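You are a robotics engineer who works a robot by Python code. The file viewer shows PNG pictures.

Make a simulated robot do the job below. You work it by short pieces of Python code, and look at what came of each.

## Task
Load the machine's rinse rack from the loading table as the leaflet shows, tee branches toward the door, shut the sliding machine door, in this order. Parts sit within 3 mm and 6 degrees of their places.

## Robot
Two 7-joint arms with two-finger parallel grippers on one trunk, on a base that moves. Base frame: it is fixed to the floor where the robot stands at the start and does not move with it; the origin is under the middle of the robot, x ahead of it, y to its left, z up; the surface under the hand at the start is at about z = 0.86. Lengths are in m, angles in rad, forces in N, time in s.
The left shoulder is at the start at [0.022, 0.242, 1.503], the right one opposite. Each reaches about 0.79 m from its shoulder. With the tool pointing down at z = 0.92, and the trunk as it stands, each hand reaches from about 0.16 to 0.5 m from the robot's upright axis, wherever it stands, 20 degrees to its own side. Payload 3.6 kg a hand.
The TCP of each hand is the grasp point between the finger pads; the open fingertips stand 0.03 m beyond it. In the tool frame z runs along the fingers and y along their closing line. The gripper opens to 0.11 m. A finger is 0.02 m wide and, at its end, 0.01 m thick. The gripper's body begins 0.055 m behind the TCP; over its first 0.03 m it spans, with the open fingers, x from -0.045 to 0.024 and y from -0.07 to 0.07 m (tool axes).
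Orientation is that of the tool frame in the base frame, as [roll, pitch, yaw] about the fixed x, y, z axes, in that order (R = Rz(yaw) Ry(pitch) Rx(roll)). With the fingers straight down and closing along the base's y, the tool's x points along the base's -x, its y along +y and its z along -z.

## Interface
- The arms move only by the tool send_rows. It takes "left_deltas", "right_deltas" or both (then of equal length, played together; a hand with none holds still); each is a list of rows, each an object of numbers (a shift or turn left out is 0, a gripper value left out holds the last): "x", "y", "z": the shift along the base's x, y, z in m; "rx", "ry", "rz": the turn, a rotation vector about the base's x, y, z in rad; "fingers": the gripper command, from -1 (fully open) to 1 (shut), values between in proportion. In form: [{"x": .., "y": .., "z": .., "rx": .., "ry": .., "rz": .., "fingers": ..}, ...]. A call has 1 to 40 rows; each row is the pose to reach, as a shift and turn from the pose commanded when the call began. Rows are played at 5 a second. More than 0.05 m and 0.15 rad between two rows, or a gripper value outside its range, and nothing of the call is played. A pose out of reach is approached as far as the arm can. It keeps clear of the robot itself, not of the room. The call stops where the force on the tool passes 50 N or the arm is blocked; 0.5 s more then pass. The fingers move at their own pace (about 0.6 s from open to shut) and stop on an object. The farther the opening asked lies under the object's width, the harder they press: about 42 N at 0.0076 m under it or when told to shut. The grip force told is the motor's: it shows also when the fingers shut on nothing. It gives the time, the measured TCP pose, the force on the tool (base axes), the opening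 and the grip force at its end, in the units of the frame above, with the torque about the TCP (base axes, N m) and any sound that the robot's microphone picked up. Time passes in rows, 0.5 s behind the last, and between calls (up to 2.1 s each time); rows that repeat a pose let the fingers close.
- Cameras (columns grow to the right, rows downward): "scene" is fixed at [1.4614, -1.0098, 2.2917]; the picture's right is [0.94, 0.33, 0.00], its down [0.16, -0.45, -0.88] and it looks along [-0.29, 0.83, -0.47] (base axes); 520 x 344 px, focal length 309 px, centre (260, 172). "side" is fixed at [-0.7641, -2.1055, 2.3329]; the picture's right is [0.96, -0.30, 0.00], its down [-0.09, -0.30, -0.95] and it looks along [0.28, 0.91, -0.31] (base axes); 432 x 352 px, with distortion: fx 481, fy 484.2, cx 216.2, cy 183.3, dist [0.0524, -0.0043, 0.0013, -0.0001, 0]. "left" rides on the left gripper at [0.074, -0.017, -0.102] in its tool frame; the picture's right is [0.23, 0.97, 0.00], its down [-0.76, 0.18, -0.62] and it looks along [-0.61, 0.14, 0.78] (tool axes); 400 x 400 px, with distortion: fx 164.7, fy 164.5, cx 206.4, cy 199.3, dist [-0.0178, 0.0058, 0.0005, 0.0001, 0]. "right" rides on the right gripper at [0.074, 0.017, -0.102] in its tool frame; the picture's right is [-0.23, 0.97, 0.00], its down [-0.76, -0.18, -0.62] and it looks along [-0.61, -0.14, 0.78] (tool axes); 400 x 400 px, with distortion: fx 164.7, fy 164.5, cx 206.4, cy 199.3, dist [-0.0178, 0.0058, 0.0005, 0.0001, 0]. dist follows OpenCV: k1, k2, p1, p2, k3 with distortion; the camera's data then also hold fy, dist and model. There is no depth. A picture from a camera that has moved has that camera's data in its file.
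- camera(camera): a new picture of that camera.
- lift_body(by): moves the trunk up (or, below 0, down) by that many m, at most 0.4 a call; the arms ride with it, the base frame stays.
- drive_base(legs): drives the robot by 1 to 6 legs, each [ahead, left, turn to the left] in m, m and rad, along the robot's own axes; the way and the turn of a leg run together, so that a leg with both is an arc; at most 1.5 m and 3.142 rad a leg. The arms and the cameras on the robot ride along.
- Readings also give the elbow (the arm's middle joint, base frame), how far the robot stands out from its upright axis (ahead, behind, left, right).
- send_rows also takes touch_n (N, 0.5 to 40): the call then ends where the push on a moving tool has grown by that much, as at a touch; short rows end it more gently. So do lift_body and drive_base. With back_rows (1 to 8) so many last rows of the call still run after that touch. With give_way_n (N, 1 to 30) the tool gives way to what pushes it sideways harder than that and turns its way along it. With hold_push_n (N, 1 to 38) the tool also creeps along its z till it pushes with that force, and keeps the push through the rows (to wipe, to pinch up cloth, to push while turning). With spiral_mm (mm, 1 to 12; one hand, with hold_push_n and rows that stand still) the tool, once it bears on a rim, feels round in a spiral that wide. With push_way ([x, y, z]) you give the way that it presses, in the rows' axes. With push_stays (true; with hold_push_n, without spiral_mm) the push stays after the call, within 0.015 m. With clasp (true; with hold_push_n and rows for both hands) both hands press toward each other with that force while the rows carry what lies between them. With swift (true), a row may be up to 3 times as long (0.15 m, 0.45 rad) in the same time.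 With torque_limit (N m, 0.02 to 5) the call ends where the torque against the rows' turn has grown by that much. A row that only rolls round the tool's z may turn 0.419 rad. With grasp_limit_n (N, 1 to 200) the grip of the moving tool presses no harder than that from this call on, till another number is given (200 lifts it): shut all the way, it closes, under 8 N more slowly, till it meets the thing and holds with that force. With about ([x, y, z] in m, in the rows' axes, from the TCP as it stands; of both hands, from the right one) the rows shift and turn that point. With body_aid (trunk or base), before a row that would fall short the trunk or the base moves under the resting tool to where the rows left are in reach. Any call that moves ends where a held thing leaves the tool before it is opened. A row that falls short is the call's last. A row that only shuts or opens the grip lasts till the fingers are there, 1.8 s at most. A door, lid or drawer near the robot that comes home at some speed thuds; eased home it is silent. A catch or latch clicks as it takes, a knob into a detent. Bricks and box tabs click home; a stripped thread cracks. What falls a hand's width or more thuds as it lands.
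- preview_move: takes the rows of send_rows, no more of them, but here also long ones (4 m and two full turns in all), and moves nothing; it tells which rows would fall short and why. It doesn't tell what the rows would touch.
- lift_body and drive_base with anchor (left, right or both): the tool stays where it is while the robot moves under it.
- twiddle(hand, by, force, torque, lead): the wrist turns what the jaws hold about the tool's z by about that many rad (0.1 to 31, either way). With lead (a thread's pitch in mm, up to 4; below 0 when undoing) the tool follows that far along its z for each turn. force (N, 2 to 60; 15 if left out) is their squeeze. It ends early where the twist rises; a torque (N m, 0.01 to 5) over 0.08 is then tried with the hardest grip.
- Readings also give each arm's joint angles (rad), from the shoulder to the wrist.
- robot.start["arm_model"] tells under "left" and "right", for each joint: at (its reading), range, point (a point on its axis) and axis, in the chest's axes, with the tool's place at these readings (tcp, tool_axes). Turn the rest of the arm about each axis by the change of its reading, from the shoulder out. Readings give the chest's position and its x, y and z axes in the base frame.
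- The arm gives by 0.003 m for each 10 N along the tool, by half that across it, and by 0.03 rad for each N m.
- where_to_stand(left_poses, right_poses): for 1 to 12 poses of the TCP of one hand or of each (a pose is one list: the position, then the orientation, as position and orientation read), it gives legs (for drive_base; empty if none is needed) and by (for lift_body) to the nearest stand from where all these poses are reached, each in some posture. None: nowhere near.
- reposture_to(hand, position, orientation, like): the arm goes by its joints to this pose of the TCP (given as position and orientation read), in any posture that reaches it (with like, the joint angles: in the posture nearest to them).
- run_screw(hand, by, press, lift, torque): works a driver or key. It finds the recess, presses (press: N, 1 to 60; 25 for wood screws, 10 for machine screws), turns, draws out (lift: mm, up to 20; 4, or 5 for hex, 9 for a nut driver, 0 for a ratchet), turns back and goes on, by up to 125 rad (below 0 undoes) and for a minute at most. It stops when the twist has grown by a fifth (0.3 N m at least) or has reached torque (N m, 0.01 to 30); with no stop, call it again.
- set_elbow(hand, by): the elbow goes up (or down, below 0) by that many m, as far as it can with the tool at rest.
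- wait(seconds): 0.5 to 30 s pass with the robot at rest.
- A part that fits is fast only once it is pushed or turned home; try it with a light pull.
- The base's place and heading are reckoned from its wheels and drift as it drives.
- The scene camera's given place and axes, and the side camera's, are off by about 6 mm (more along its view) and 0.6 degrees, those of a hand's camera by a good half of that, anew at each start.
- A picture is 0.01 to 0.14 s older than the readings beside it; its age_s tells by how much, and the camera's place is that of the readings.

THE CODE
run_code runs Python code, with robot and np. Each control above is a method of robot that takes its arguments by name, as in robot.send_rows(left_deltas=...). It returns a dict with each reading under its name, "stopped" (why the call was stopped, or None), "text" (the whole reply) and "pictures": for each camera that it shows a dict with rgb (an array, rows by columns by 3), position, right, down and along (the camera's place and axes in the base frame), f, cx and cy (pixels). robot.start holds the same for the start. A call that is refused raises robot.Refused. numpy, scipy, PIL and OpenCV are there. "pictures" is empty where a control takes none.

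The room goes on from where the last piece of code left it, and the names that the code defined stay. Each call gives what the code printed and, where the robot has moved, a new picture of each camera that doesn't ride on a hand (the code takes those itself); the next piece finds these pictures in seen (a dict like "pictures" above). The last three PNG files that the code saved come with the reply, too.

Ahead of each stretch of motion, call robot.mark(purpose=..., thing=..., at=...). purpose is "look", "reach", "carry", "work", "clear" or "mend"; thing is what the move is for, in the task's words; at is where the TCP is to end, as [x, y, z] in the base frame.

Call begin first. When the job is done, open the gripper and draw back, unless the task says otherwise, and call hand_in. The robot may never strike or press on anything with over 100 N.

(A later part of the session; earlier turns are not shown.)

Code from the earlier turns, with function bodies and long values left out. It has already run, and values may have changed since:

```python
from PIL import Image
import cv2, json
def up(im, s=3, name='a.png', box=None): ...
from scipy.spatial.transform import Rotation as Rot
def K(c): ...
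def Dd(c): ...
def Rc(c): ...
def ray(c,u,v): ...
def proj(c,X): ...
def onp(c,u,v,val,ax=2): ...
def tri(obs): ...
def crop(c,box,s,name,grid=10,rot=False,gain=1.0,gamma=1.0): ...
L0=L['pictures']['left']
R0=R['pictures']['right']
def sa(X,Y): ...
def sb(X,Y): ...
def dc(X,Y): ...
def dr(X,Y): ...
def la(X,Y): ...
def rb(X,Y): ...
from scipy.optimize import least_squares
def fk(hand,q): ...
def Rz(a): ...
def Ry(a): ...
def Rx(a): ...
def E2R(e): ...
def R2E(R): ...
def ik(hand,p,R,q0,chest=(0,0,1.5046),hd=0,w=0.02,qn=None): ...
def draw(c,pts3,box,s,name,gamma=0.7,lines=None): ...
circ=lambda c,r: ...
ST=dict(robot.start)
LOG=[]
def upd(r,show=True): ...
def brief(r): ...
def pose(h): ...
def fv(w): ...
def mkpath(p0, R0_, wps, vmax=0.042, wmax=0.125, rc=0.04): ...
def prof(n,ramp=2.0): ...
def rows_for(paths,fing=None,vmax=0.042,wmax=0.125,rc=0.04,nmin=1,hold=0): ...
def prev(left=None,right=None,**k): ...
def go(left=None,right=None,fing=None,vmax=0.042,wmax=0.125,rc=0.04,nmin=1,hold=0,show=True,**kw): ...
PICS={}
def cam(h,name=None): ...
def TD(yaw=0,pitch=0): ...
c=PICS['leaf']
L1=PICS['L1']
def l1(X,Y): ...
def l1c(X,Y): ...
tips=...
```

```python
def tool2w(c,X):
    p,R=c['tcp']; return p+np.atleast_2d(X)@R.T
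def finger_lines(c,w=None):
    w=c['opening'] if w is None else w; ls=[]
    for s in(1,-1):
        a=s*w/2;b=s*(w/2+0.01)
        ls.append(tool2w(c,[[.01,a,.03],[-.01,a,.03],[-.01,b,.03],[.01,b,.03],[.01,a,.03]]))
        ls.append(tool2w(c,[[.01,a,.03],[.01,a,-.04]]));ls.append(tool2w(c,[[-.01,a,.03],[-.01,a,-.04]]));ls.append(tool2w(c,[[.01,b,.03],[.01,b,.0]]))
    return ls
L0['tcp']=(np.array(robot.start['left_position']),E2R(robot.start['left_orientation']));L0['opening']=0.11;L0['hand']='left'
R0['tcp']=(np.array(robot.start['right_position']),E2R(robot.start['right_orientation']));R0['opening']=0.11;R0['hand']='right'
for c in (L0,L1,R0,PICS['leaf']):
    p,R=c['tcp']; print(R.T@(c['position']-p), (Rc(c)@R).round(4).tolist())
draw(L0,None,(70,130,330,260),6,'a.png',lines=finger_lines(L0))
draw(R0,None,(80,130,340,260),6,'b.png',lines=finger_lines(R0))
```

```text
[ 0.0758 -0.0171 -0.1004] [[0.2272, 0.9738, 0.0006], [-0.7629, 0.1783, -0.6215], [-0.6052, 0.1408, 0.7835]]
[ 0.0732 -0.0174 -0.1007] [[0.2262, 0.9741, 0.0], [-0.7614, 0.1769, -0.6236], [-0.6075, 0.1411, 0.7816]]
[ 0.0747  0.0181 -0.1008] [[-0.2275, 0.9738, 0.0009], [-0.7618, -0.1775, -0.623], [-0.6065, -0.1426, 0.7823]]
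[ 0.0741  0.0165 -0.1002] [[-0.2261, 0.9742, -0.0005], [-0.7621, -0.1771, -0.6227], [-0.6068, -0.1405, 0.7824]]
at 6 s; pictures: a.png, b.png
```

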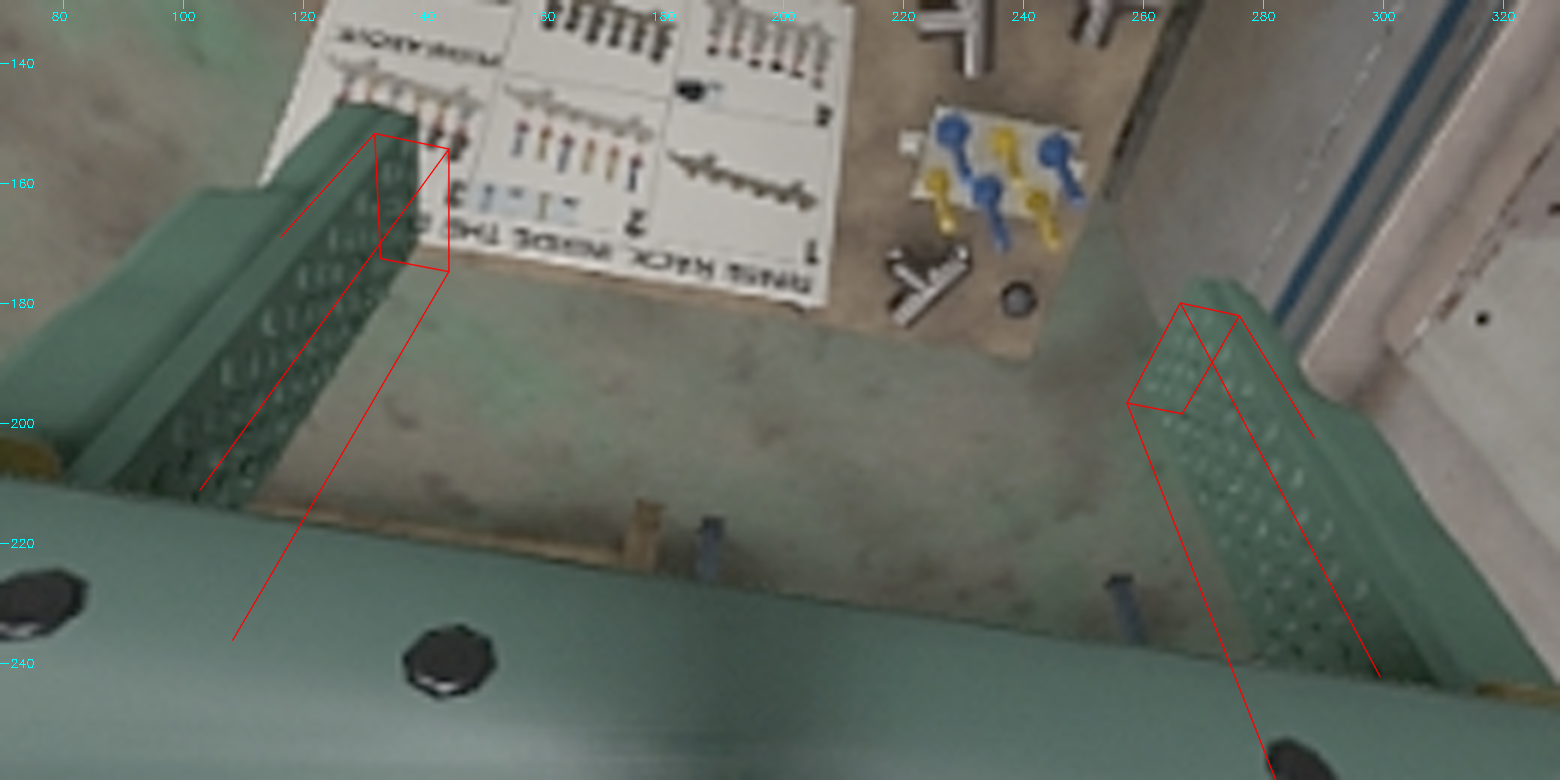

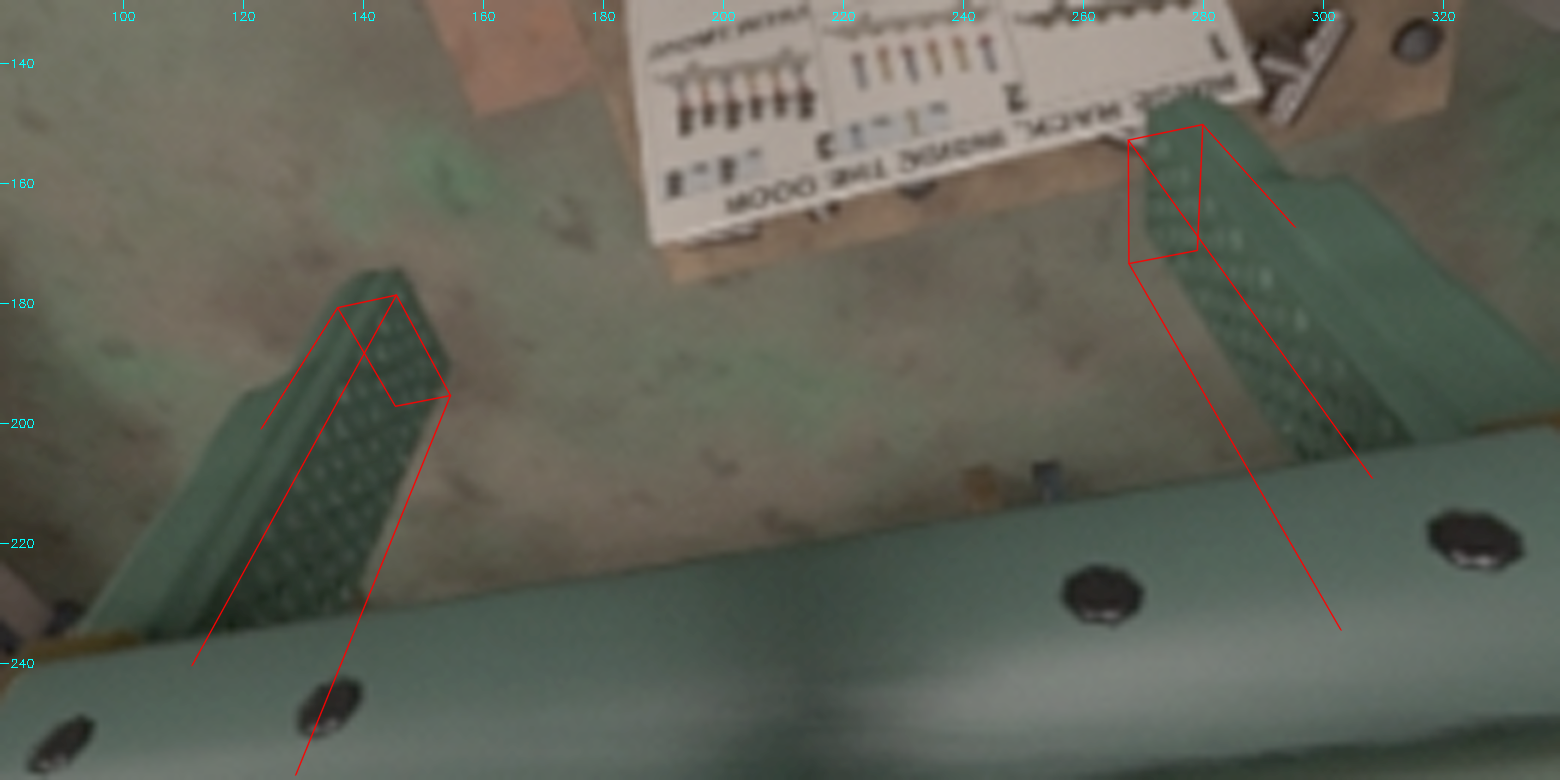

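```python
robot.mark(purpose='reach',thing='yellow nozzle',at=[0.437,0.441,0.985])
Rg=TD(15,25)
go(left=[((0.425,0.437,1.055),Rg)],fing={'left':fv(0.034)})
c=cam('left','L2');crop(c,(100,40,320,240),6,'a.png',grid=20,gain=1.2)
p,R=c['tcp']; print(R.T@(c['position']-p))
```

```text
t 7.7 stopped: None base [0.0006, 0.0019, 0.0] chest z 1.3874 out [0.452, 0.27, 0.606, 0.303]
  left [0.4247 0.4361 1.0538] [ 3.141  0.434 -2.874] F [0.1, -0.5, 0.5] open 0.034 0.1 q [ 1.    1.36 -1.42  1.91 -2.55  1.11 -2.39] elb [0.11 0.54 1.33]
  right [0.3591 0.0291 1.1399] [-3.14   0.611  3.14 ] F [0.2, -0.1, 0.0] open 0.1098 0.0 q [ 2.02 -0.16 -2.19  2.05 -2.43  1.37 -1.16] elb [ 0.31 -0.17  1.49]
  >> left joints allow a turn about the tool's z of: [0.698, -5.934]
[ 0.0747 -0.0178 -0.1023]
at 8 s; pictures: scene, side, a.png
```

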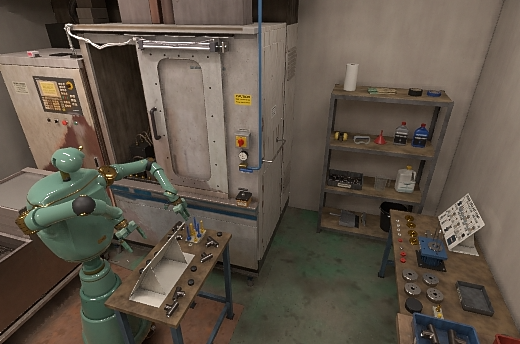

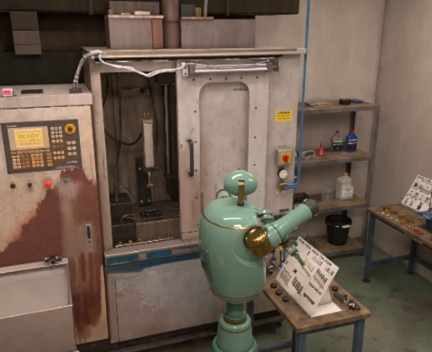

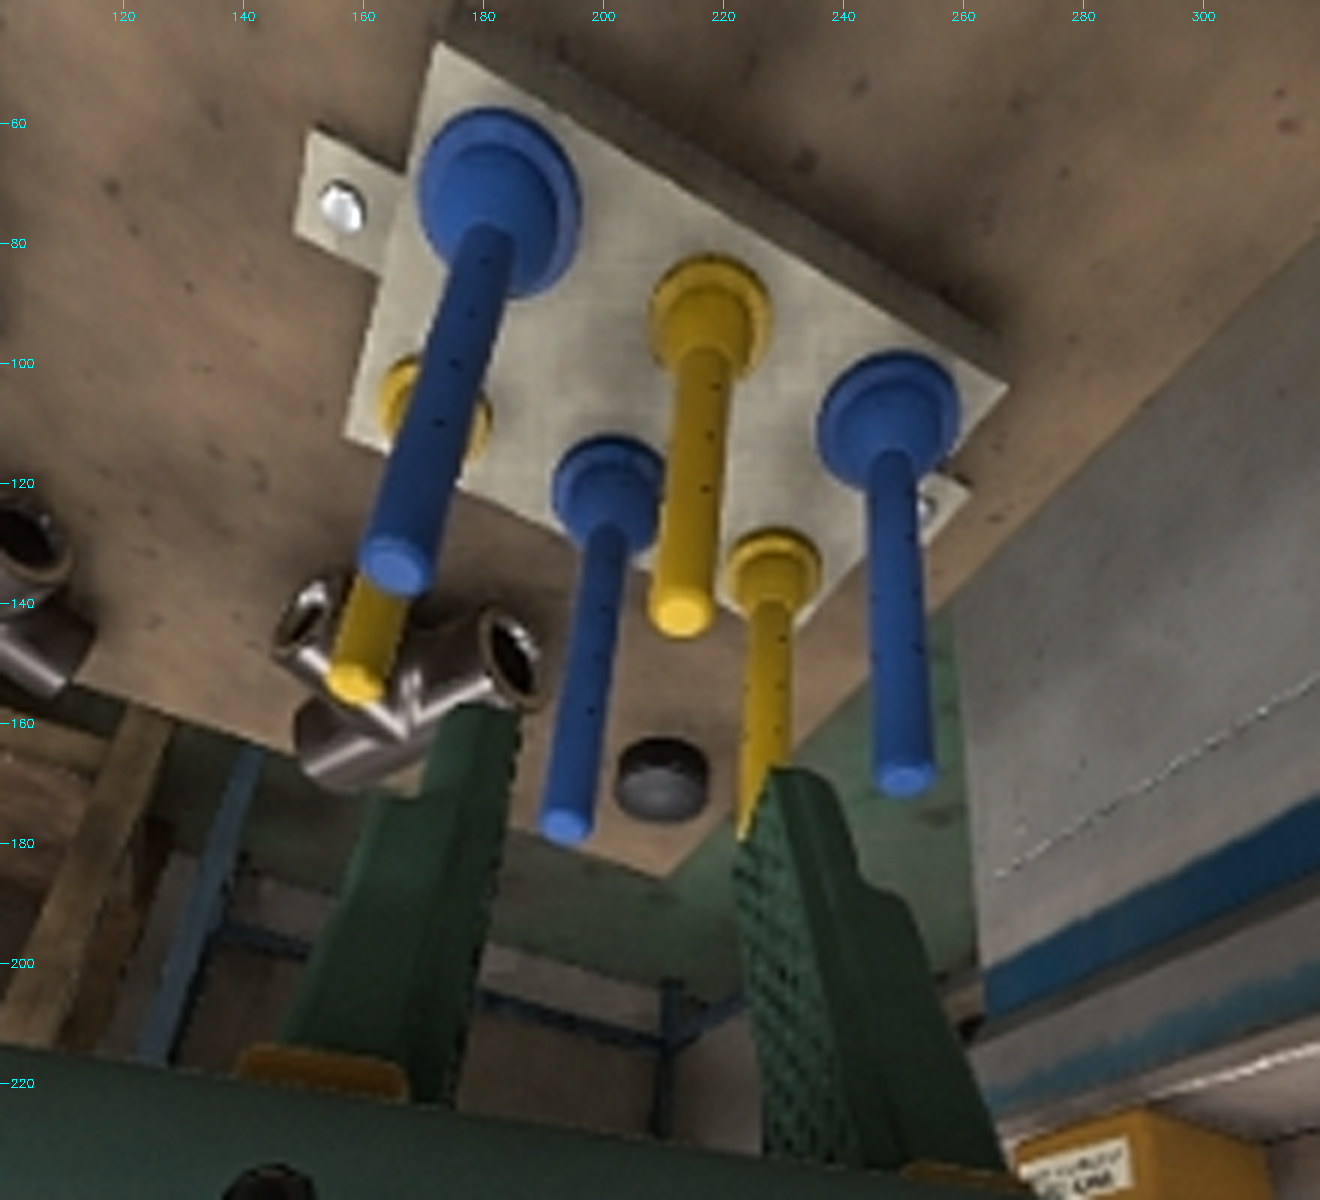

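```python
from scipy.ndimage import map_coordinates, gaussian_filter
CAL={'left':np.zeros(6),'right':np.zeros(6)}   # camera-frame correction (t, rotvec)
def cc(c,cal=None):
    if 'hand' not in c: return c
    d=(CAL if cal is None else cal)[c['hand']]; o=dict(c); R=Rc(c)
    u,_,vt=np.linalg.svd(R); R=u@vt
    o['position']=np.array(c['position'])+R.T@d[:3]; Rn=Rot.from_rotvec(d[3:]).as_matrix().T@R
    o['right'],o['down'],o['along']=Rn; return o
def pj(c,X):
    q=(np.atleast_2d(X)-c['position'])@Rc(c).T; x=q[:,0]/q[:,2]; y=q[:,1]/q[:,2]; k=Dd(c); r2=x*x+y*y
    g=1+k[0]*r2+k[1]*r2*r2+k[4]*r2**3
    return np.c_[c['f']*(x*g+2*k[2]*x*y+k[3]*(r2+2*x*x))+c['cx'], c.get('fy',c['f'])*(y*g+k[2]*(r2+2*y*y)+2*k[3]*x*y)+c['cy']]
def unit(v): v=np.array(v,float); return v/np.linalg.norm(v)
def basis(a):
    e=np.cross(a,[0.31,0.53,0.79]); e=unit(e); return e,np.cross(a,e)
# a piece: (origin, axis, z0, z1, r0, r1, flags) flags: 's' sides, '0','1' rims, 'n' no solid
def piece_pts(pc,cp,nr=36,ns=12):
    o,a,z0,z1,r0,r1,fl=pc; e,f=basis(a); X=[];T=[]
    t=np.arange(nr)*2*np.pi/nr; ring=np.outer(np.cos(t),e)+np.outer(np.sin(t),f); tg=np.outer(-np.sin(t),e)+np.outer(np.cos(t),f)
    if '0' in fl: X.append(o+a*z0+r0*ring);T.append(tg)
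    if '1' in fl: X.append(o+a*z1+r1*ring);T.append(tg)
    if 's' in fl:
        v=cp-o; h=v@a; w=v-h*a; d=np.linalg.norm(w); w=w/d; s=np.cross(a,w)
        rc=r0+(r1-r0)*(h-z0)/(z1-z0); cs=np.clip(rc/d,-1,1); sn=np.sqrt(1-cs*cs); u=(np.arange(ns)+.5)/ns
        for sg in(1,-1):
            n=cs*w+sg*sn*s; A=o+a*z0+r0*n; B=o+a*z1+r1*n
            X.append(A+np.outer(u,B-A)); T.append(np.tile(unit(B-A),(ns,1)))
    return (np.vstack(X),np.vstack(T)) if X else (np.zeros((0,3)),np.zeros((0,3)))
def hidden(X,cp,pcs,eps=0.0004):
    D=cp-X; L=np.linalg.norm(D,axis=1,keepdims=True); D=D/L
    ts=np.r_[np.arange(0.001,0.03,0.001),np.arange(0.03,0.22,0.002)]
    Q=X[:,None,:]+ts[None,:,None]*D[:,None,:]; H=np.zeros(len(X),bool)
    for o,a,z0,z1,r0,r1,fl in pcs:
        if 'n' in fl: continue
        V=Q-o; h=V@a; rr=np.sqrt(np.maximum((V*V).sum(2)-h*h,0)); R=r0+(r1-r0)*(h-z0)/(z1-z0)
        H|=((h>z0+eps*.5)&(h<z1-eps*.5)&(rr<R-eps)).any(1)
    return H
NOMC={'left':np.array([0.074,-0.017,-0.102]),'right':np.array([0.074,0.017,-0.102])}
def gmask(c):
    m=np.zeros(c['rgb'].shape[:2],np.uint8)
    if 'hand' not in c: return m
    w=c['opening']/2
    def box(x,y,z):
        X=np.array([[a,b,d] for a in x for b in y for d in z]); u=pj(cc(c),tool2w(c,X))
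        cv2.fillConvexPoly(m,cv2.convexHull(np.round(np.clip(u,-2000,2000)).astype(np.int32)),1)
    for s in(1,-1):
        box((-.012,.015),(s*(w-.001),s*(w+.014)),(-.05,.034)); box((-.012,.016),(s*w,s*(w+.023)),(-.05,.014))
    box((-.02,.027),(-.075,.075),(-.075,-.053))
    m[250:]=1
    return cv2.dilate(m,np.ones((3,3),np.uint8))
def model_pts(pcs,c):
    r=[piece_pts(p,c['position']) for p in pcs]; return np.vstack([a for a,b in r]),np.vstack([b for a,b in r])
def match(c,pcs,rng_,occ=(),thr=4.0,gam=0.6):
    X,T=model_pts(pcs,c); u=pj(c,X); t=pj(c,X+1e-4*T)-u; t/=np.linalg.norm(t,axis=1,keepdims=True)+1e-12; n=np.c_[-t[:,1],t[:,0]]
    Hh,W=c['rgb'].shape[:2]
    ok=((X-c['position'])@c['along']>0.02)&(u[:,0]>3)&(u[:,0]<W-4)&(u[:,1]>3)&(u[:,1]<Hh-4)
    idx=np.where(ok)[0]
    if len(idx)==0: return idx,np.zeros((0,2)),np.zeros((0,2)),np.zeros(0)
    gm=gmask(c); idx=idx[gm[np.round(u[idx,1]).astype(int),np.round(u[idx,0]).astype(int)]==0]
    if len(idx)==0: return idx,np.zeros((0,2)),np.zeros((0,2)),np.zeros(0)
    idx=idx[~hidden(X[idx],c['position'],list(pcs)+list(occ))]
    im=255*(c['rgb']/255.)**gam; s=np.arange(-rng_-1,rng_+1.01,0.25)
    pr=0
    for k in(-0.7,0,0.7):
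        Pp=u[idx,None,:]+s[None,:,None]*n[idx,None,:]+k*t[idx,None,:]
        pr=pr+np.stack([map_coordinates(im[:,:,ch],[Pp[...,1],Pp[...,0]],order=3,mode='nearest',prefilter=False) for ch in range(3)],-1)/3
    g=np.linalg.norm(pr[:,4:]-pr[:,:-4],axis=2); ss=s[2:-2]
    pk=(g[:,1:-1]>=g[:,:-2])&(g[:,1:-1]>g[:,2:]); sc=np.sqrt(g[:,1:-1])*np.exp(-0.5*(ss[1:-1]/(0.7*rng_))**2)*pk
    j=sc.argmax(1)+1; ii=np.arange(len(idx)); a,b,d=g[ii,j-1],g[ii,j],g[ii,j+1]
    off=ss[j]+0.25*np.clip(0.5*(a-d)/(a-2*b+d-1e-9),-1,1); good=(b>thr)&(sc.max(1)>0)
    idx=idx[good]
    return idx,u[idx]+off[good,None]*n[idx],n[idx],np.minimum(b[good]/20,1)
def efit(modelf,x0,sig,cams,rngs=(4,3,2,1.5,1.2),occ=(),calh=(),xp=None,extra=None,verbose=True,camf=None,thr=4.0):
    x=np.array(x0,float); xp=x.copy() if xp is None else np.array(xp,float); sig=np.array(sig,float); nx=len(x)
    def getc(i,x): return camf(i,x) if camf else cc(cams[i])
    def getm(i,x):
        return modelf(x,i) if modelf.__code__.co_argcount-len(modelf.__defaults__ or ())>1 else modelf(x)
    for rg in rngs:
        M=[match(getc(i,x),getm(i,x),rg,occ,thr) for i in range(len(cams))]
        def res(y):
            x_=xp+y*sig; r=[]
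            for i,(idx,m,n,w) in enumerate(M):
                if len(idx)==0: continue
                c=getc(i,x_); X,_=model_pts(getm(i,x_),c); e=((pj(c,X[idx])-m)*n).sum(1)
                s=0.35*max(rg/1.2,1); r.append(w*np.sign(e)*np.sqrt(np.log1p((e/s)**2))*s/0.5)
            r.append(y)
            if extra: r.append(extra(x_))
            return np.concatenate(r)
        r=least_squares(res,(x-xp)/sig,diff_step=None,max_nfev=12,x_scale=1.0); x=xp+r.x*sig
    sd=np.sqrt(np.diag(np.linalg.inv(r.jac.T@r.jac)))*sig
    if verbose:
        o=[]
        for i,(idx,m,n,w) in enumerate(M):
            if len(idx)==0: o.append((0,0)); continue
            c=getc(i,x); X,_=model_pts(getm(i,x),c); e=((pj(c,X[idx])-m)*n).sum(1); o.append((len(idx),round(float(np.median(abs(e))),2)))
        print('fit n,med px',o)
    return x,sd
def over(c,pcs,box=None,s=None,name='a.png',occ=(),gamma=0.75,pad=15,raw=False,size=1100):
    c=c if raw else cc(c); r=[piece_pts(p,c['position'],72,24) for p in pcs]; X=np.vstack([a for a,b in r]); X=X[~hidden(X,c['position'],list(pcs)+list(occ))]
    X=X[(X-c['position'])@c['along']>0.02]
    u=pj(c,X); Hh,W=c['rgb'].shape[:2]
    if box is None: box=(int(max(0,u[:,0].min()-pad)),int(max(0,u[:,1].min()-pad)),int(min(W,u[:,0].max()+pad)),int(min(Hh,u[:,1].max()+pad)))
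    if s is None: s=int(max(2,min(14,size/max(box[2]-box[0],box[3]-box[1]))))
    o=crop(c,box,s,None,grid=20 if s<8 else 10,gamma=gamma)
    for p in u: cv2.circle(o,(int((p[0]-box[0]+.5)*s*4),int((p[1]-box[1]+.5)*s*4)),4,(255,0,0),-1,cv2.LINE_AA,2)
    if name: Image.fromarray(o).save(name)
    return o
def side_by(ims,name):
    h=max(i.shape[0] for i in ims); Image.fromarray(np.hstack([np.pad(i,((0,h-i.shape[0]),(0,6),(0,0))) for i in ims])).save(name)
L2=PICS['L2']
def l2(X,Y): return (L2,100+X/6-.5,40+Y/6-.5)
for k,p in {'B_nl':(905,778),'Y_nm':(681,616),'B_nr':(396,570),'B_fm':(566,826),'Y_fr':(355,686)}.items():
    print(k,tri([tips[k][0],tips[k][2],l2(*p)]),tri([tips[k][2],l2(*p)]))
for a,b in [((500,160),(438,42)),((1085,557),(1010,385)),((287,558),(344,435)),((338,305),(343,208))]: print(tri([l1(*a),l2(*b)]))
print(tri([(L1,848/4-.5,712/4-.5),l2(668,878)]))
```

```text
B_nl (array([0.4375, 0.4884, 0.999 ]), [0.0022, 0.0015, 0.0027]) (array([0.4458, 0.4978, 0.988 ]), [0.0011, 0.0011])
Y_nm (array([0.4415, 0.4415, 0.9788]), [0.0033, 0.0012, 0.0025]) (array([0.4472, 0.4466, 0.9711]), [0.0003, 0.0003])
B_nr (array([0.444 , 0.394 , 0.9935]), [0.002, 0.0015, 0.0011]) (array([0.448 , 0.3955, 0.9896]), [0.0003, 0.0003])
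B_fm (array([0.4945, 0.4441, 0.9933]), [0.0025, 0.0013, 0.0021]) (array([0.5002, 0.4479, 0.9885]), [0.0005, 0.0005])
Y_fr (array([0.4961, 0.3949, 0.9765]), [0.0022, 0.0015, 0.0014]) (array([0.5008, 0.3966, 0.9728]), [0.0001, 0.0001])
(array([0.4289, 0.374 , 0.877 ]), [0.0011, 0.0011])
(array([0.4856, 0.5953, 0.7268]), [0.0001, 0.0001])
(array([0.5194, 0.3766, 0.8809]), [0.0007, 0.0007])
(array([0.4738, 0.3629, 0.8662]), [0.001, 0.001])
(array([0.7022, 0.5698, 0.8527]), [0.0022, 0.0022])
at 8 s; pictures: none, as the robot has not moved
```

```python
Z=np.array([0,0,1.])
# shape: flange r, flange t, cone r, cone h, stem r, length
NS={'B':np.array([.017,.004,.012,.012,.0055,.108]),'Y':np.array([.013,.004,.009,.010,.0055,.093])}
def noz(o,k,a=Z,sh=None):
    rf,tf,rc,hc,rs,Ln=NS[k] if sh is None else sh; o=np.array(o,float)
    return [(o,a,0,tf,rf,rf,'01'),(o,a,tf,tf+hc,rc,rs,'0'),(o,a,tf+hc,Ln-.0015,rs,rs,'s'),(o,a,Ln-.0015,Ln,rs,rs-.0015,'1')]
names=['B_nl','Y_nm','B_nr','Y_fl','B_fm','Y_fr']
xy0=np.array([[.443,.494],[.445,.444],[.447,.394],[.494,.496],[.496,.446],[.498,.396]])
def mN(x):
    p=[]
    for i,n in enumerate(names): p+=noz([x[2*i],x[2*i+1],x[12]],n[0],sh=x[13:19] if n[0]=='B' else x[19:25])
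    return p
x0=np.r_[xy0.ravel(),0.882,NS['B'],NS['Y']]; sg=np.r_[[.005]*12,.005,[.002,.002,.002,.004,.001,.006]*2]
x,sd=efit(mN,x0,sg,[L1,L2]); print(x,sd*1000)
side_by([over(L1,mN(x),name=None,size=750),over(L2,mN(x),name=None,size=900)],'a.png')
xN=x
```

```text
fit n,med px [(822, 0.3), (691, 0.28)]
[0.4453 0.4969 0.4459 0.4458 0.4489 0.3949 0.498  0.498  0.4994 0.4472 0.5007 0.3962 0.878  0.0178 0.0012 0.0177 0.012  0.0062 0.1117 0.0145 0.0038 0.0104
 0.01   0.0064 0.0952] [0.2824 0.2617 0.2799 0.1658 0.2782 0.082  0.378  0.2773 0.3697 0.1793 0.3804 0.122  0.5082 0.0825 0.3353 0.1004 4.     0.0721 0.3448 0.1124 0.3752 0.1294
 4.     0.0756 0.3525]
at 8 s; pictures: a.png
```

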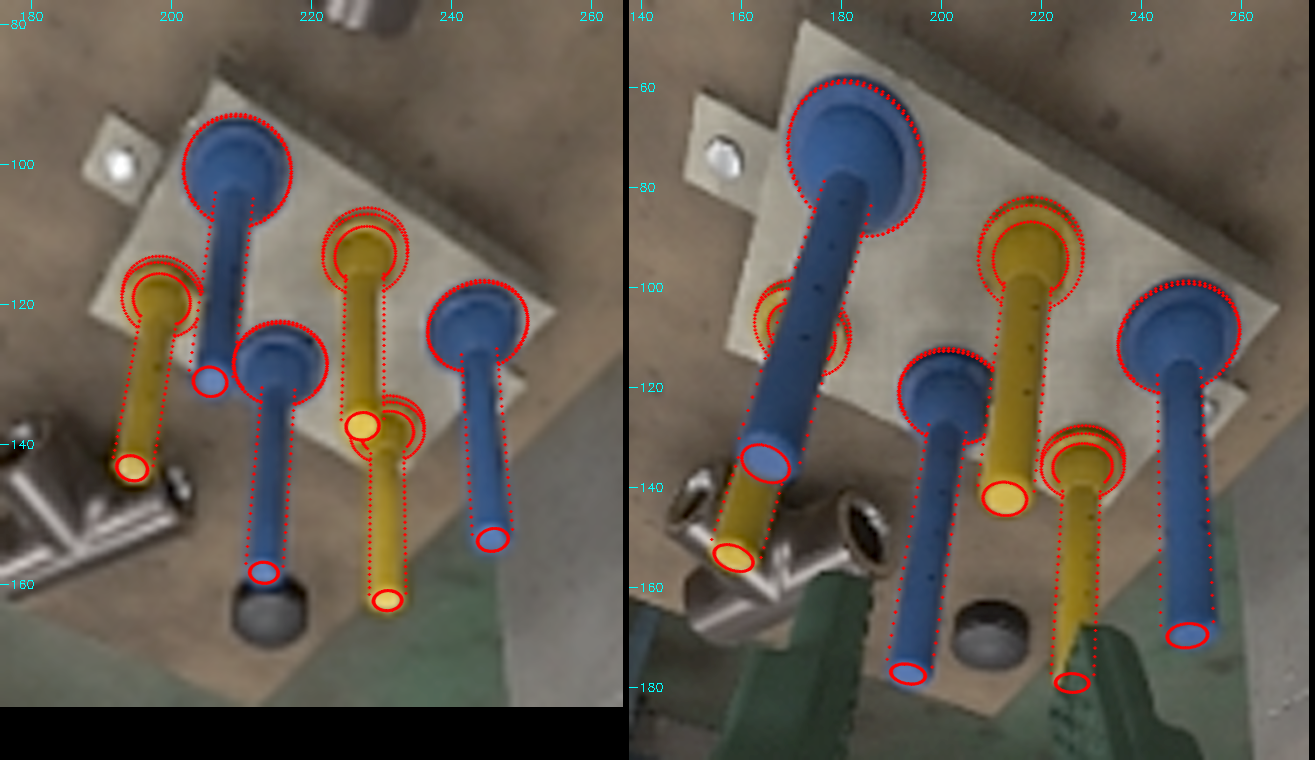

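```python
a=crop(L2,(140,148,260,228),12,None,gamma=0.6)
Image.fromarray(a).save('a.png')
side_by([crop(L0,(85,135,150,215),11,None,gamma=0.7),crop(L0,(250,165,315,245),11,None,gamma=0.7)],'b.png')
side_by([crop(R0,(100,165,165,245),11,None,gamma=0.6),crop(R0,(260,135,325,215),11,None,gamma=0.6)],'c.png')
```

```text
at 8 s; pictures: a.png, b.png, c.png
```

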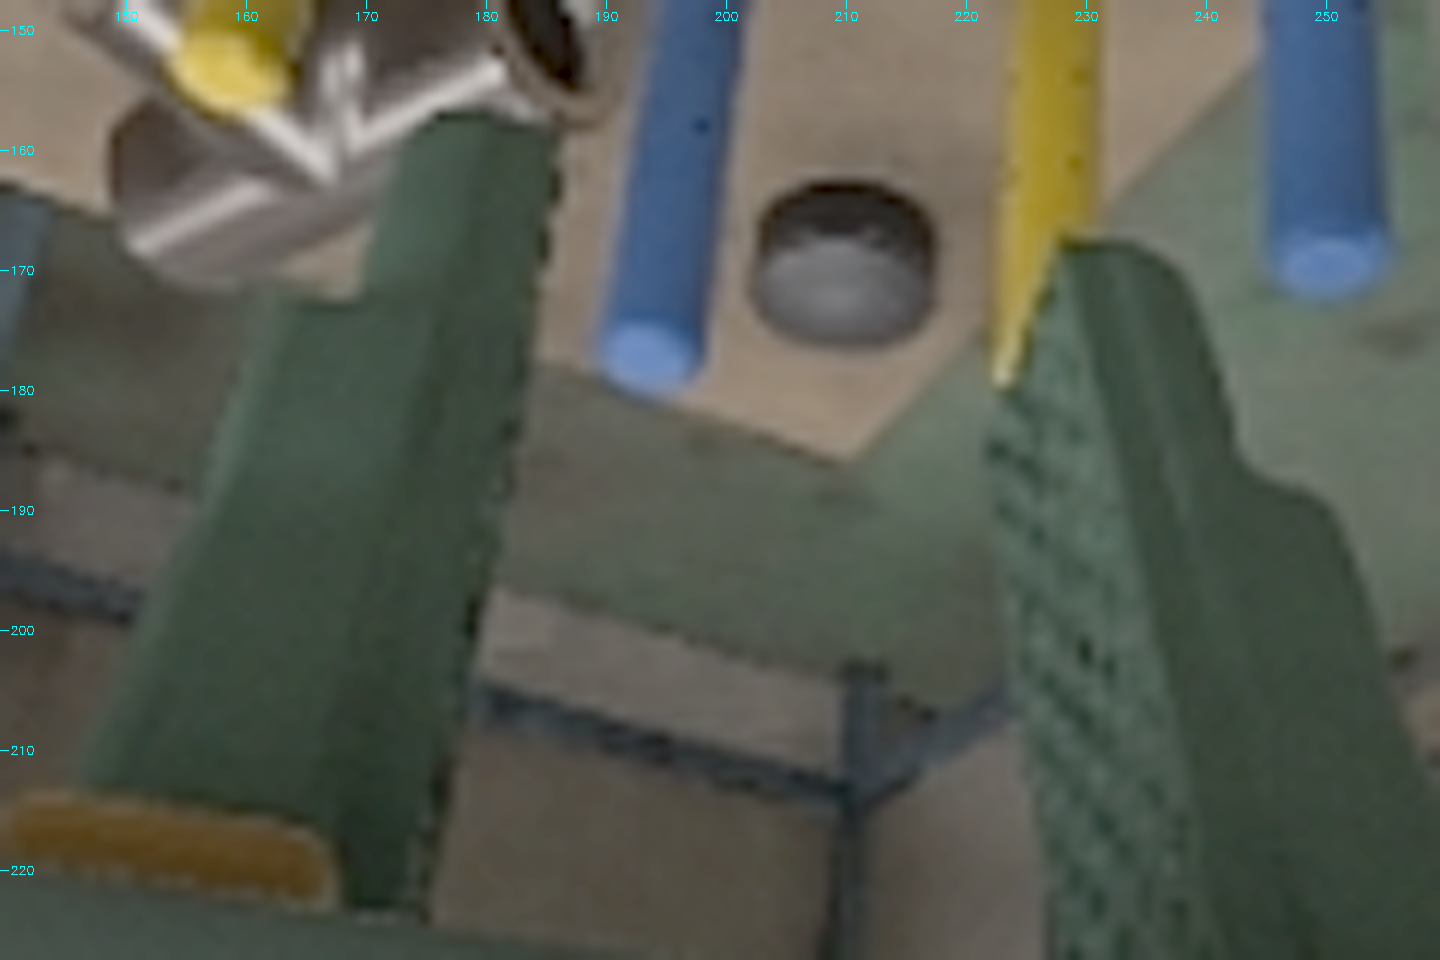

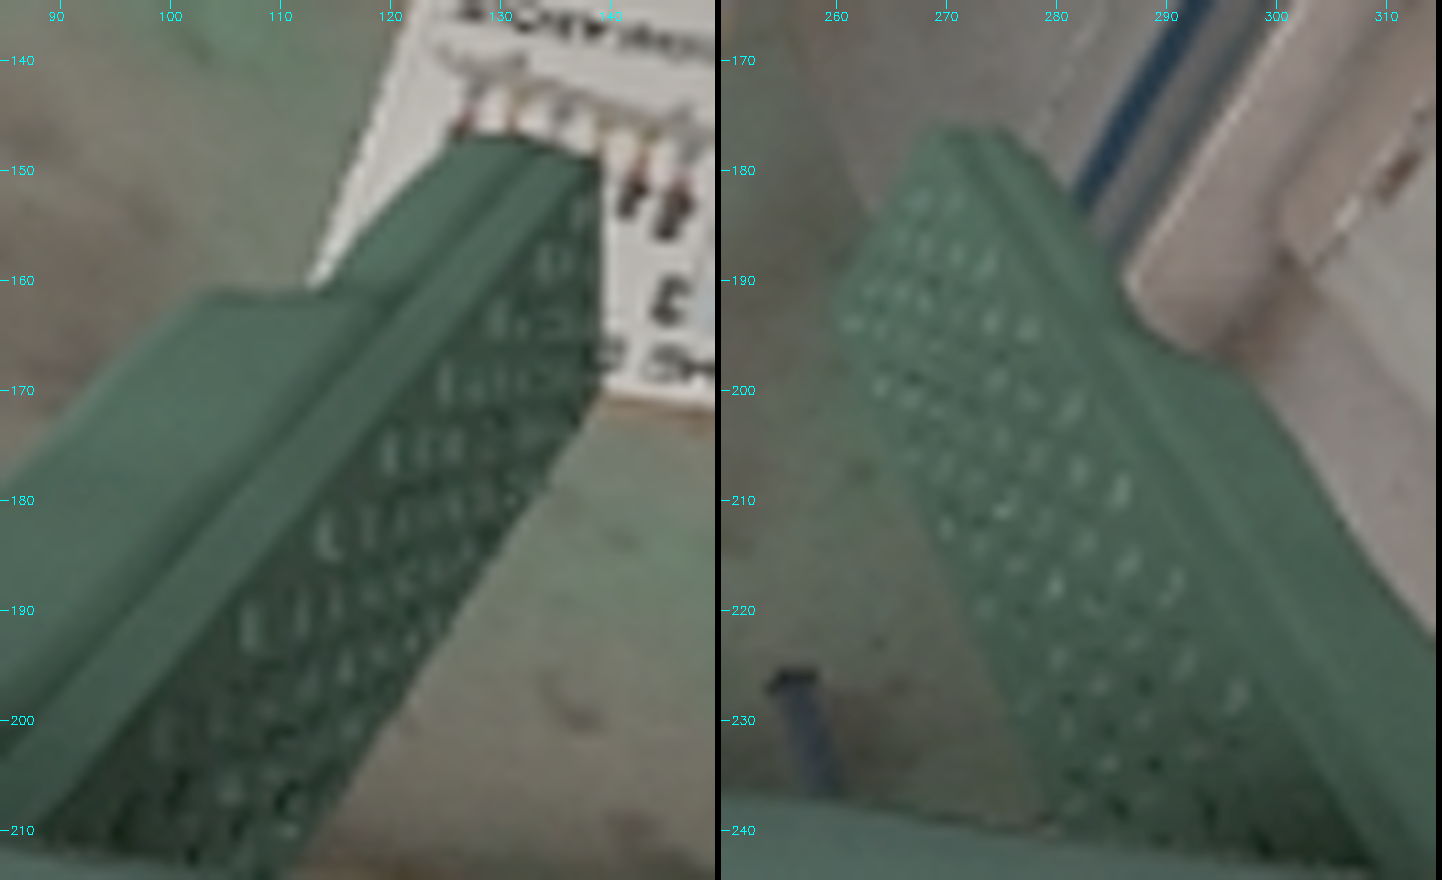

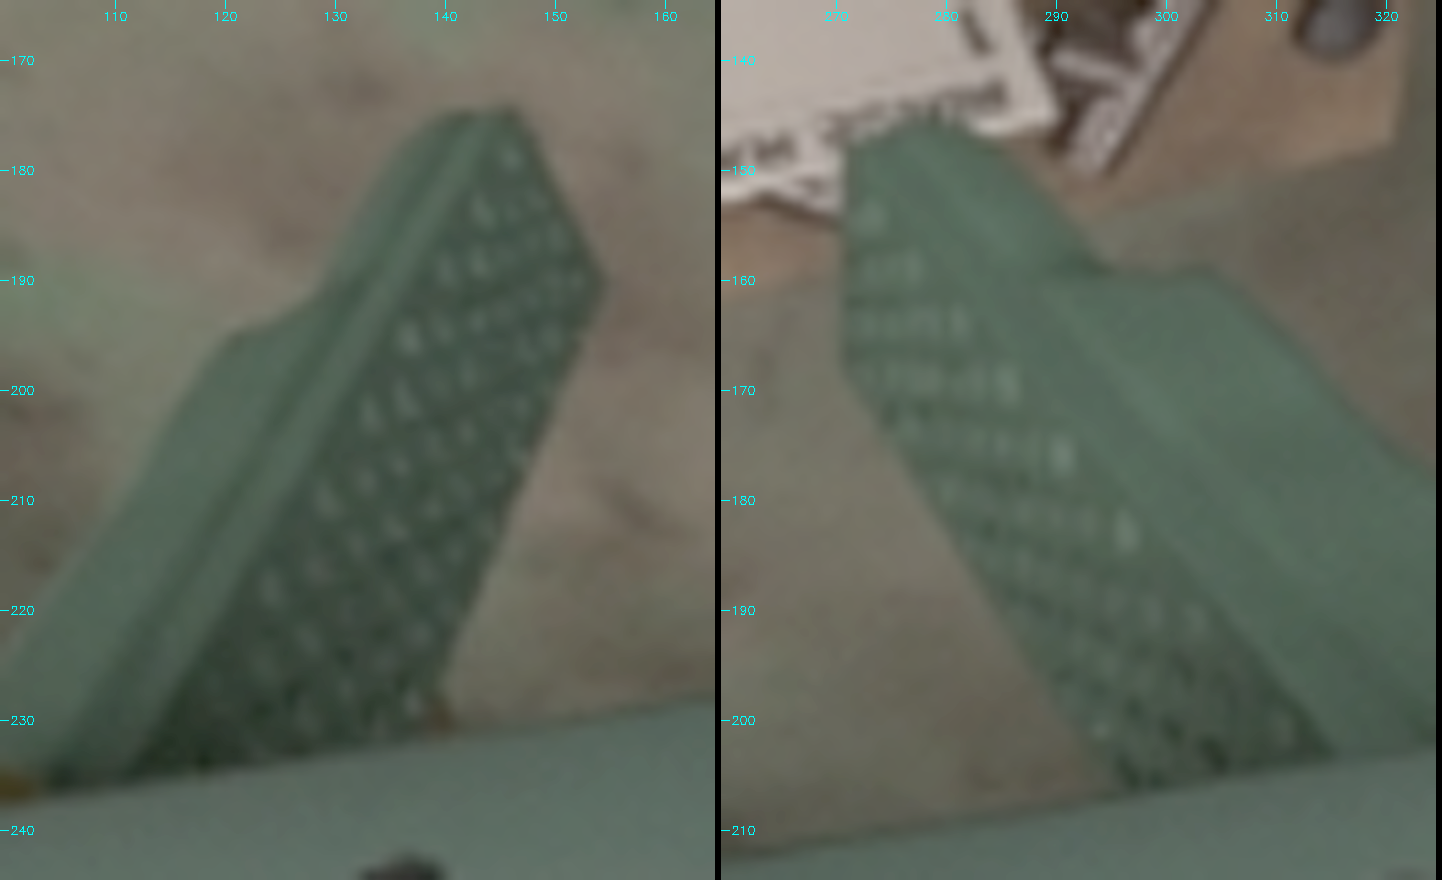

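```python
def centroid(c,u,v,r=12):
    g=c['rgb'].astype(float).mean(2); x0,y0=int(u-r),int(v-r); w=g[y0:y0+2*r+1,x0:x0+2*r+1]
    bg=np.median(np.r_[w[:,0],w[:,-1]]); m=(w<0.68*bg).astype(np.uint8)
    n,lab,st,ce=cv2.connectedComponentsWithStats(m); k=1+np.argmin(np.linalg.norm(ce[1:]-[r,r],axis=1)+100*(st[1:,4]<20))
    h=cv2.convexHull(np.argwhere(lab==k)[:,::-1].astype(np.int32)); M=cv2.moments(h); return x0+M['m10']/M['m00'],y0+M['m01']/M['m00']
SCR={'left':[centroid(L0,*p) for p in[(74.5,230),(144,239.5),(286.5,258),(335,264.5)]],'right':[centroid(R0,*p) for p in[(89.5,253.5),(134.5,247),(263,228.5),(325.5,219.5)]]}
print(np.array(SCR['left']),np.array(SCR['right']))
NOMR={'left':np.mean([Rc(c)@c['tcp'][1] for c in(L0,L1,L2)],0),'right':np.mean([Rc(c)@c['tcp'][1] for c in(R0,PICS['leaf'])],0)}
for h in NOMR: u,_,vt=np.linalg.svd(NOMR[h]); NOMR[h]=u@vt
def toolcam(h,d):
    R=NOMR[h]; Rn=Rot.from_rotvec(d[3:]).as_matrix().T@R
    return dict(position=NOMC[h]+R.T@d[:3],right=Rn[0],down=Rn[1],along=Rn[2],f=164.7,fy=164.5,cx=206.4,cy=199.3,dist=L0['dist'])
FC=[('left',.11,-1,1,(139.0,148.8)),('left',.11,-1,-1,(139.3,170.4)),('left',.11,1,1,(268.5,176.1)),('left',.11,1,-1,(259.4,193.1)),
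('left',.034,-1,1,(186.2,157.9)),('left',.034,1,1,(228.0,167.3)),('left',.034,1,-1,(221.6,182.5)),
('right',.1098,-1,1,(146.5,174.0)),('right',.1098,-1,-1,(154.7,190.4)),('right',.1098,1,1,(270.6,147.9)),('right',.1098,1,-1,(270.5,168.6))]
FE=[('left',.11,-1,1,(89,209)),('left',.11,-1,-1,(110.9,213.6)),('left',.11,1,1,(309.4,243.1)),('left',.11,1,-1,(279.4,239)),
('left',.034,-1,1,(175.3,223.8)),('left',.034,1,1,(240.3,226.7)),('left',.034,1,-1,(226.6,226.7)),
('right',.1098,-1,1,(111.3,234.5)),('right',.1098,-1,-1,(138.1,230.9)),('right',.1098,1,1,(315.3,203.1)),('right',.1098,1,-1,(296.2,206.3))]
g0=np.array([0.0105,0.03,0,0.024,-0.06,0.035,0.05,0.0]); gs=np.array([.002,.0015,.0007,.002,.01,.01,.01,.001])
def fres(dl,dr,g):
    tc={'left':toolcam('left',dl),'right':toolcam('right',dr)}; r=[]
    for h,w,s,sx,uv in FC: r+=list((pj(tc[h],[g[7]+sx*g[0],s*(w/2+g[2]),g[1]])[0]-uv)/0.5)
    for h,w,s,sx,uv in FE:
        a=pj(tc[h],[[g[7]+sx*g[0],s*(w/2+g[2]),z] for z in(-.045,0)]); t=unit(a[1]-a[0]); e=np.array(uv)-a[0]; r.append((t[0]*e[1]-t[1]*e[0])/0.8)
    for h in tc: r+=list(((pj(tc[h],[[g[3],y,g[4]] for y in(-g[6],-g[5],g[5],g[6])])-np.array(SCR[h]))/0.5).ravel())
    return np.array(r)
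cs=np.array([.003]*3+[.005]*3)
f=lambda y:np.r_[fres(y[:6]*cs,y[6:12]*cs,g0+y[12:]*gs),y]
r=least_squares(f,np.zeros(20)); y=r.x; sd=np.sqrt(np.diag(np.linalg.inv(r.jac.T@r.jac)))
print(y[:6]*cs,y[6:12]*cs,g0+y[12:]*gs); print(sd[:6]*cs,sd[12:]*gs); print(r.fun.round(1))
for h,d in(('left',y[:6]*cs),('right',y[6:12]*cs)): print(h,toolcam(h,d)['position'])
ycal=y
```

```text
[[ 74.7256 230.3344]
 [144.6051 239.6936]
 [286.4682 258.4143]
 [335.0579 264.6088]] [[ 90.0133 253.4567]
 [134.5765 247.1612]
 [263.2228 228.59  ]
 [325.3729 219.3973]]
[ 0.0004  0.0003  0.007  -0.0012  0.0041  0.0059] [-0.0012  0.0029  0.0011  0.001   0.0013 -0.0038] [ 0.0094  0.029   0.0003  0.024  -0.064   0.0248  0.0453  0.0008]
[0.0004 0.001  0.0012 0.0031 0.0027 0.0018] [0.0001 0.0012 0.0002 0.0009 0.0013 0.0003 0.0005 0.0008]
[-0.1 -0.6  0.2 -1.9  0.4 -1.   0.7 -1.3  1.4  1.1 -1.  -0.8 -0.6  5.1  0.1  0.1  0.6  0.1  0.2  0.1 -0.1 -1.2 -0.2 -0.   0.9 -0.9  1.9 -1.  -0.6 -1.   0.2
  0.   1.3 -0.  -0.1  0.1  0.2  0.1 -0.  -0.5 -0.1 -0.5  0.2  0.1  0.   0.2 -0.1 -0.1 -0.1  0.1  0.1  2.3 -0.2  0.8  1.2 -0.4  1.   0.4  0.2  0.3 -0.8 -0.5
 -0.7  0.4  0.  -0.4 -1.  -0.5  0.8]
left [ 0.0696 -0.0156 -0.0967]
right [ 0.0714  0.0152 -0.103 ]
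at 8 s; pictures: none, as the robot has not moved
```

```python
FC=[f_ for f_ in FC if f_[4]!=(221.6,182.5)]
cs=np.array([.002,.002,.005]+[.004]*3)
f=lambda y:np.r_[fres(y[:6]*cs,y[6:12]*cs,g0+y[12:]*gs),y]
r=least_squares(f,np.zeros(20)); y=r.x
CAL['left']=y[:6]*cs;CAL['right']=y[6:12]*cs; GG=g0+y[12:]*gs; print(CAL,GG)
def noz(o,k,a=Z,sh=None):
    rf,tf,rc,hc,rs,Ln=NS[k] if sh is None else sh; o=np.array(o,float)
    return [(o,a,0,tf,rf,rf,'01'),(o,a,tf,tf+hc,rc,rs,''),(o,a,tf+hc,Ln-.0015,rs,rs,'s'),(o,a,Ln-.0015,Ln,rs,rs-.0015,'1')]
x0=xN.copy(); x0[13:19]=[.017,.003,.013,.012,.006,.110]; x0[19:25]=[.014,.003,.01,.010,.006,.095]
sg=np.r_[[.005]*12,.005,[.002,.0003,.002,.004,.001,.006]*2]
x,sd=efit(mN,x0,sg,[L1,L2],rngs=(5,4,3,2,1.5,1.2)); print(x)
def mN2(x): return mN(x)
def camf(i,x):
    c=cc([L0,L1,L2][i]); c=dict(c); c['position']=c['position']+x[25+3*i:28+3*i]; return c
x2,sd=efit(mN2,np.r_[x,np.zeros(9)],np.r_[sg,[.0007]*9],[L0,L1,L2],camf=camf,rngs=(2,1.5,1.2)); print(x2,sd*1000)
side_by([over(L0,mN(x),name=None,size=450),over(L1,mN(x),name=None,size=550),over(L2,mN(x),name=None,size=700)],'a.png')
xN=x
```

```text
{'left': array([ 0.0003, -0.0003,  0.0081,  0.0006,  0.0047,  0.0052]), 'right': array([-0.0011,  0.0021,  0.0022, -0.0008,  0.0011, -0.0032])} [ 0.0097  0.03    0.0003  0.0238 -0.0627  0.0249  0.0454  0.0006]
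fit n,med px [(643, 0.24), (527, 0.22)]
[0.4465 0.4984 0.4475 0.4487 0.4495 0.3992 0.4982 0.4997 0.4996 0.4502 0.5007 0.4006 0.8803 0.0172 0.0024 0.013  0.012  0.0058 0.1101 0.0143 0.0021 0.01
 0.01   0.0061 0.0934]
fit n,med px [(715, 0.32), (673, 0.23), (545, 0.22)]
[ 0.4452  0.4974  0.4462  0.4481  0.4483  0.3992  0.4964  0.4986  0.4977  0.4496  0.4989  0.4005  0.8832  0.017   0.0018  0.013   0.012   0.0058  0.1086
  0.014   0.0014  0.01    0.01    0.0061  0.0924  0.0001 -0.0005  0.0002 -0.0001  0.0004 -0.0003  0.0002  0.0001  0.0001] [0.6405 0.6838 0.6527 0.5488 0.6468 0.4446 0.8014 0.6924 0.8038 0.5522 0.807  0.4549 1.2811 0.0934 0.2257 2.     4.     0.061  0.4706 0.1011 0.23   2.
 4.     0.0726 0.4225 0.4721 0.4476 0.6547 0.4564 0.4404 0.5518 0.4316 0.4331 0.5828]
at 8 s; pictures: a.png
```

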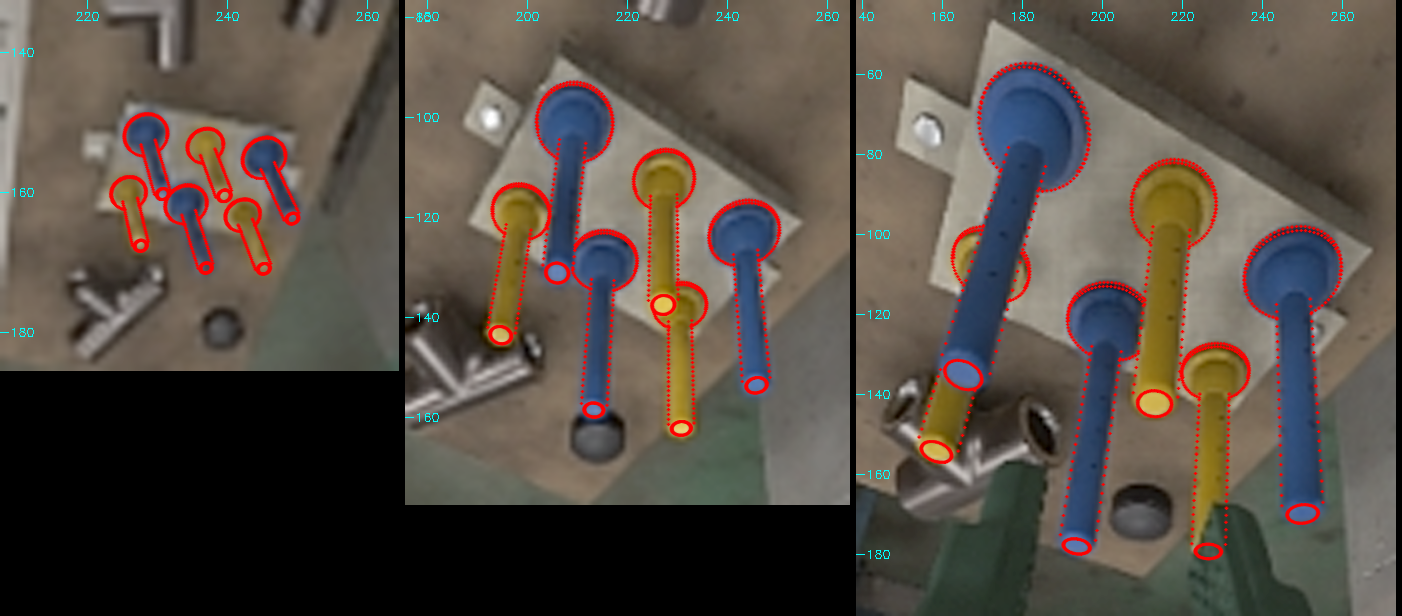

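```python
NS['B']=np.array([.0172,.0025,.013,.012,.006,.1095]); NS['Y']=np.array([.0142,.0025,.01,.010,.006,.0935])
def tp(c):
    h=c['hand']; u,_,vt=np.linalg.svd(Rc(c)); R=(u@vt).T@NOMR[h]; return np.array(c['position'])-R@NOMC[h],R
def cam(h,name=None):
    r=robot.camera(camera=h); c=r['pictures'][h]
    if h in('left','right'):
        c['hand']=h; c['opening']=ST[h+'_opening']; c['rd']=(np.array(ST[h+'_position']),E2R(ST[h+'_orientation'])); c['tcp']=tp(c)
    c['base']=list(ST['robot x, y, heading'])
    if name: PICS[name]=c
    return c
for c in(L0,L1,L2,R0,PICS['leaf']): c['rd']=c['tcp']; c['tcp']=tp(c)
_pc={}
def pose(h):
    k=(h,ST['clock'],len(LOG))
    if k not in _pc: _pc[k]=cam(h)['tcp']
    return _pc[k]
print(pose('left')[0],ST['left_position'])
Rg=TD(8,25); cr=np.array([0.4472,0.4485,0.956]); pg=cr-0.014*Rg[:,2]
robot.mark(purpose='reach',thing='yellow nozzle',at=list(pg))
go(left=[(pg+[0,0,0.055],Rg),(pg,Rg)],fing={'left':fv(0.028)},vmax=0.02,rc=0.015)
c=cam('left','L3'); print(c['tcp'][0]-pg)
over(c,mN(xN),box=(110,20,310,220),s=6)
```

```text
[0.4242 0.4351 1.0538] [0.4247, 0.4361, 1.0538]
t 9.3 stopped: None base [0.0006, 0.0019, 0.0] chest z 1.3873 out [0.467, 0.27, 0.586, 0.303]
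  left [0.4431 0.449  0.9677] [-3.141  0.435 -3.006] F [-0.1, 0.3, 0.5] open 0.0282 0.1 q [ 0.88  1.21 -1.46  1.61 -2.47  0.81 -2.49] elb [0.13 0.52 1.3 ]
  right [0.359  0.0291 1.1399] [-3.14   0.611  3.14 ] F [-0.3, -0.5, 0.4] open 0.1098 0.0 q [ 2.02 -0.16 -2.19  2.05 -2.43  1.37 -1.16] elb [ 0.31 -0.17  1.49]
  >> left joints allow a turn about the tool's z of: [1.047, -6.109]
[ 0.0012  0.0009 -0.0021]
at 9 s; pictures: scene, side, a.png
```

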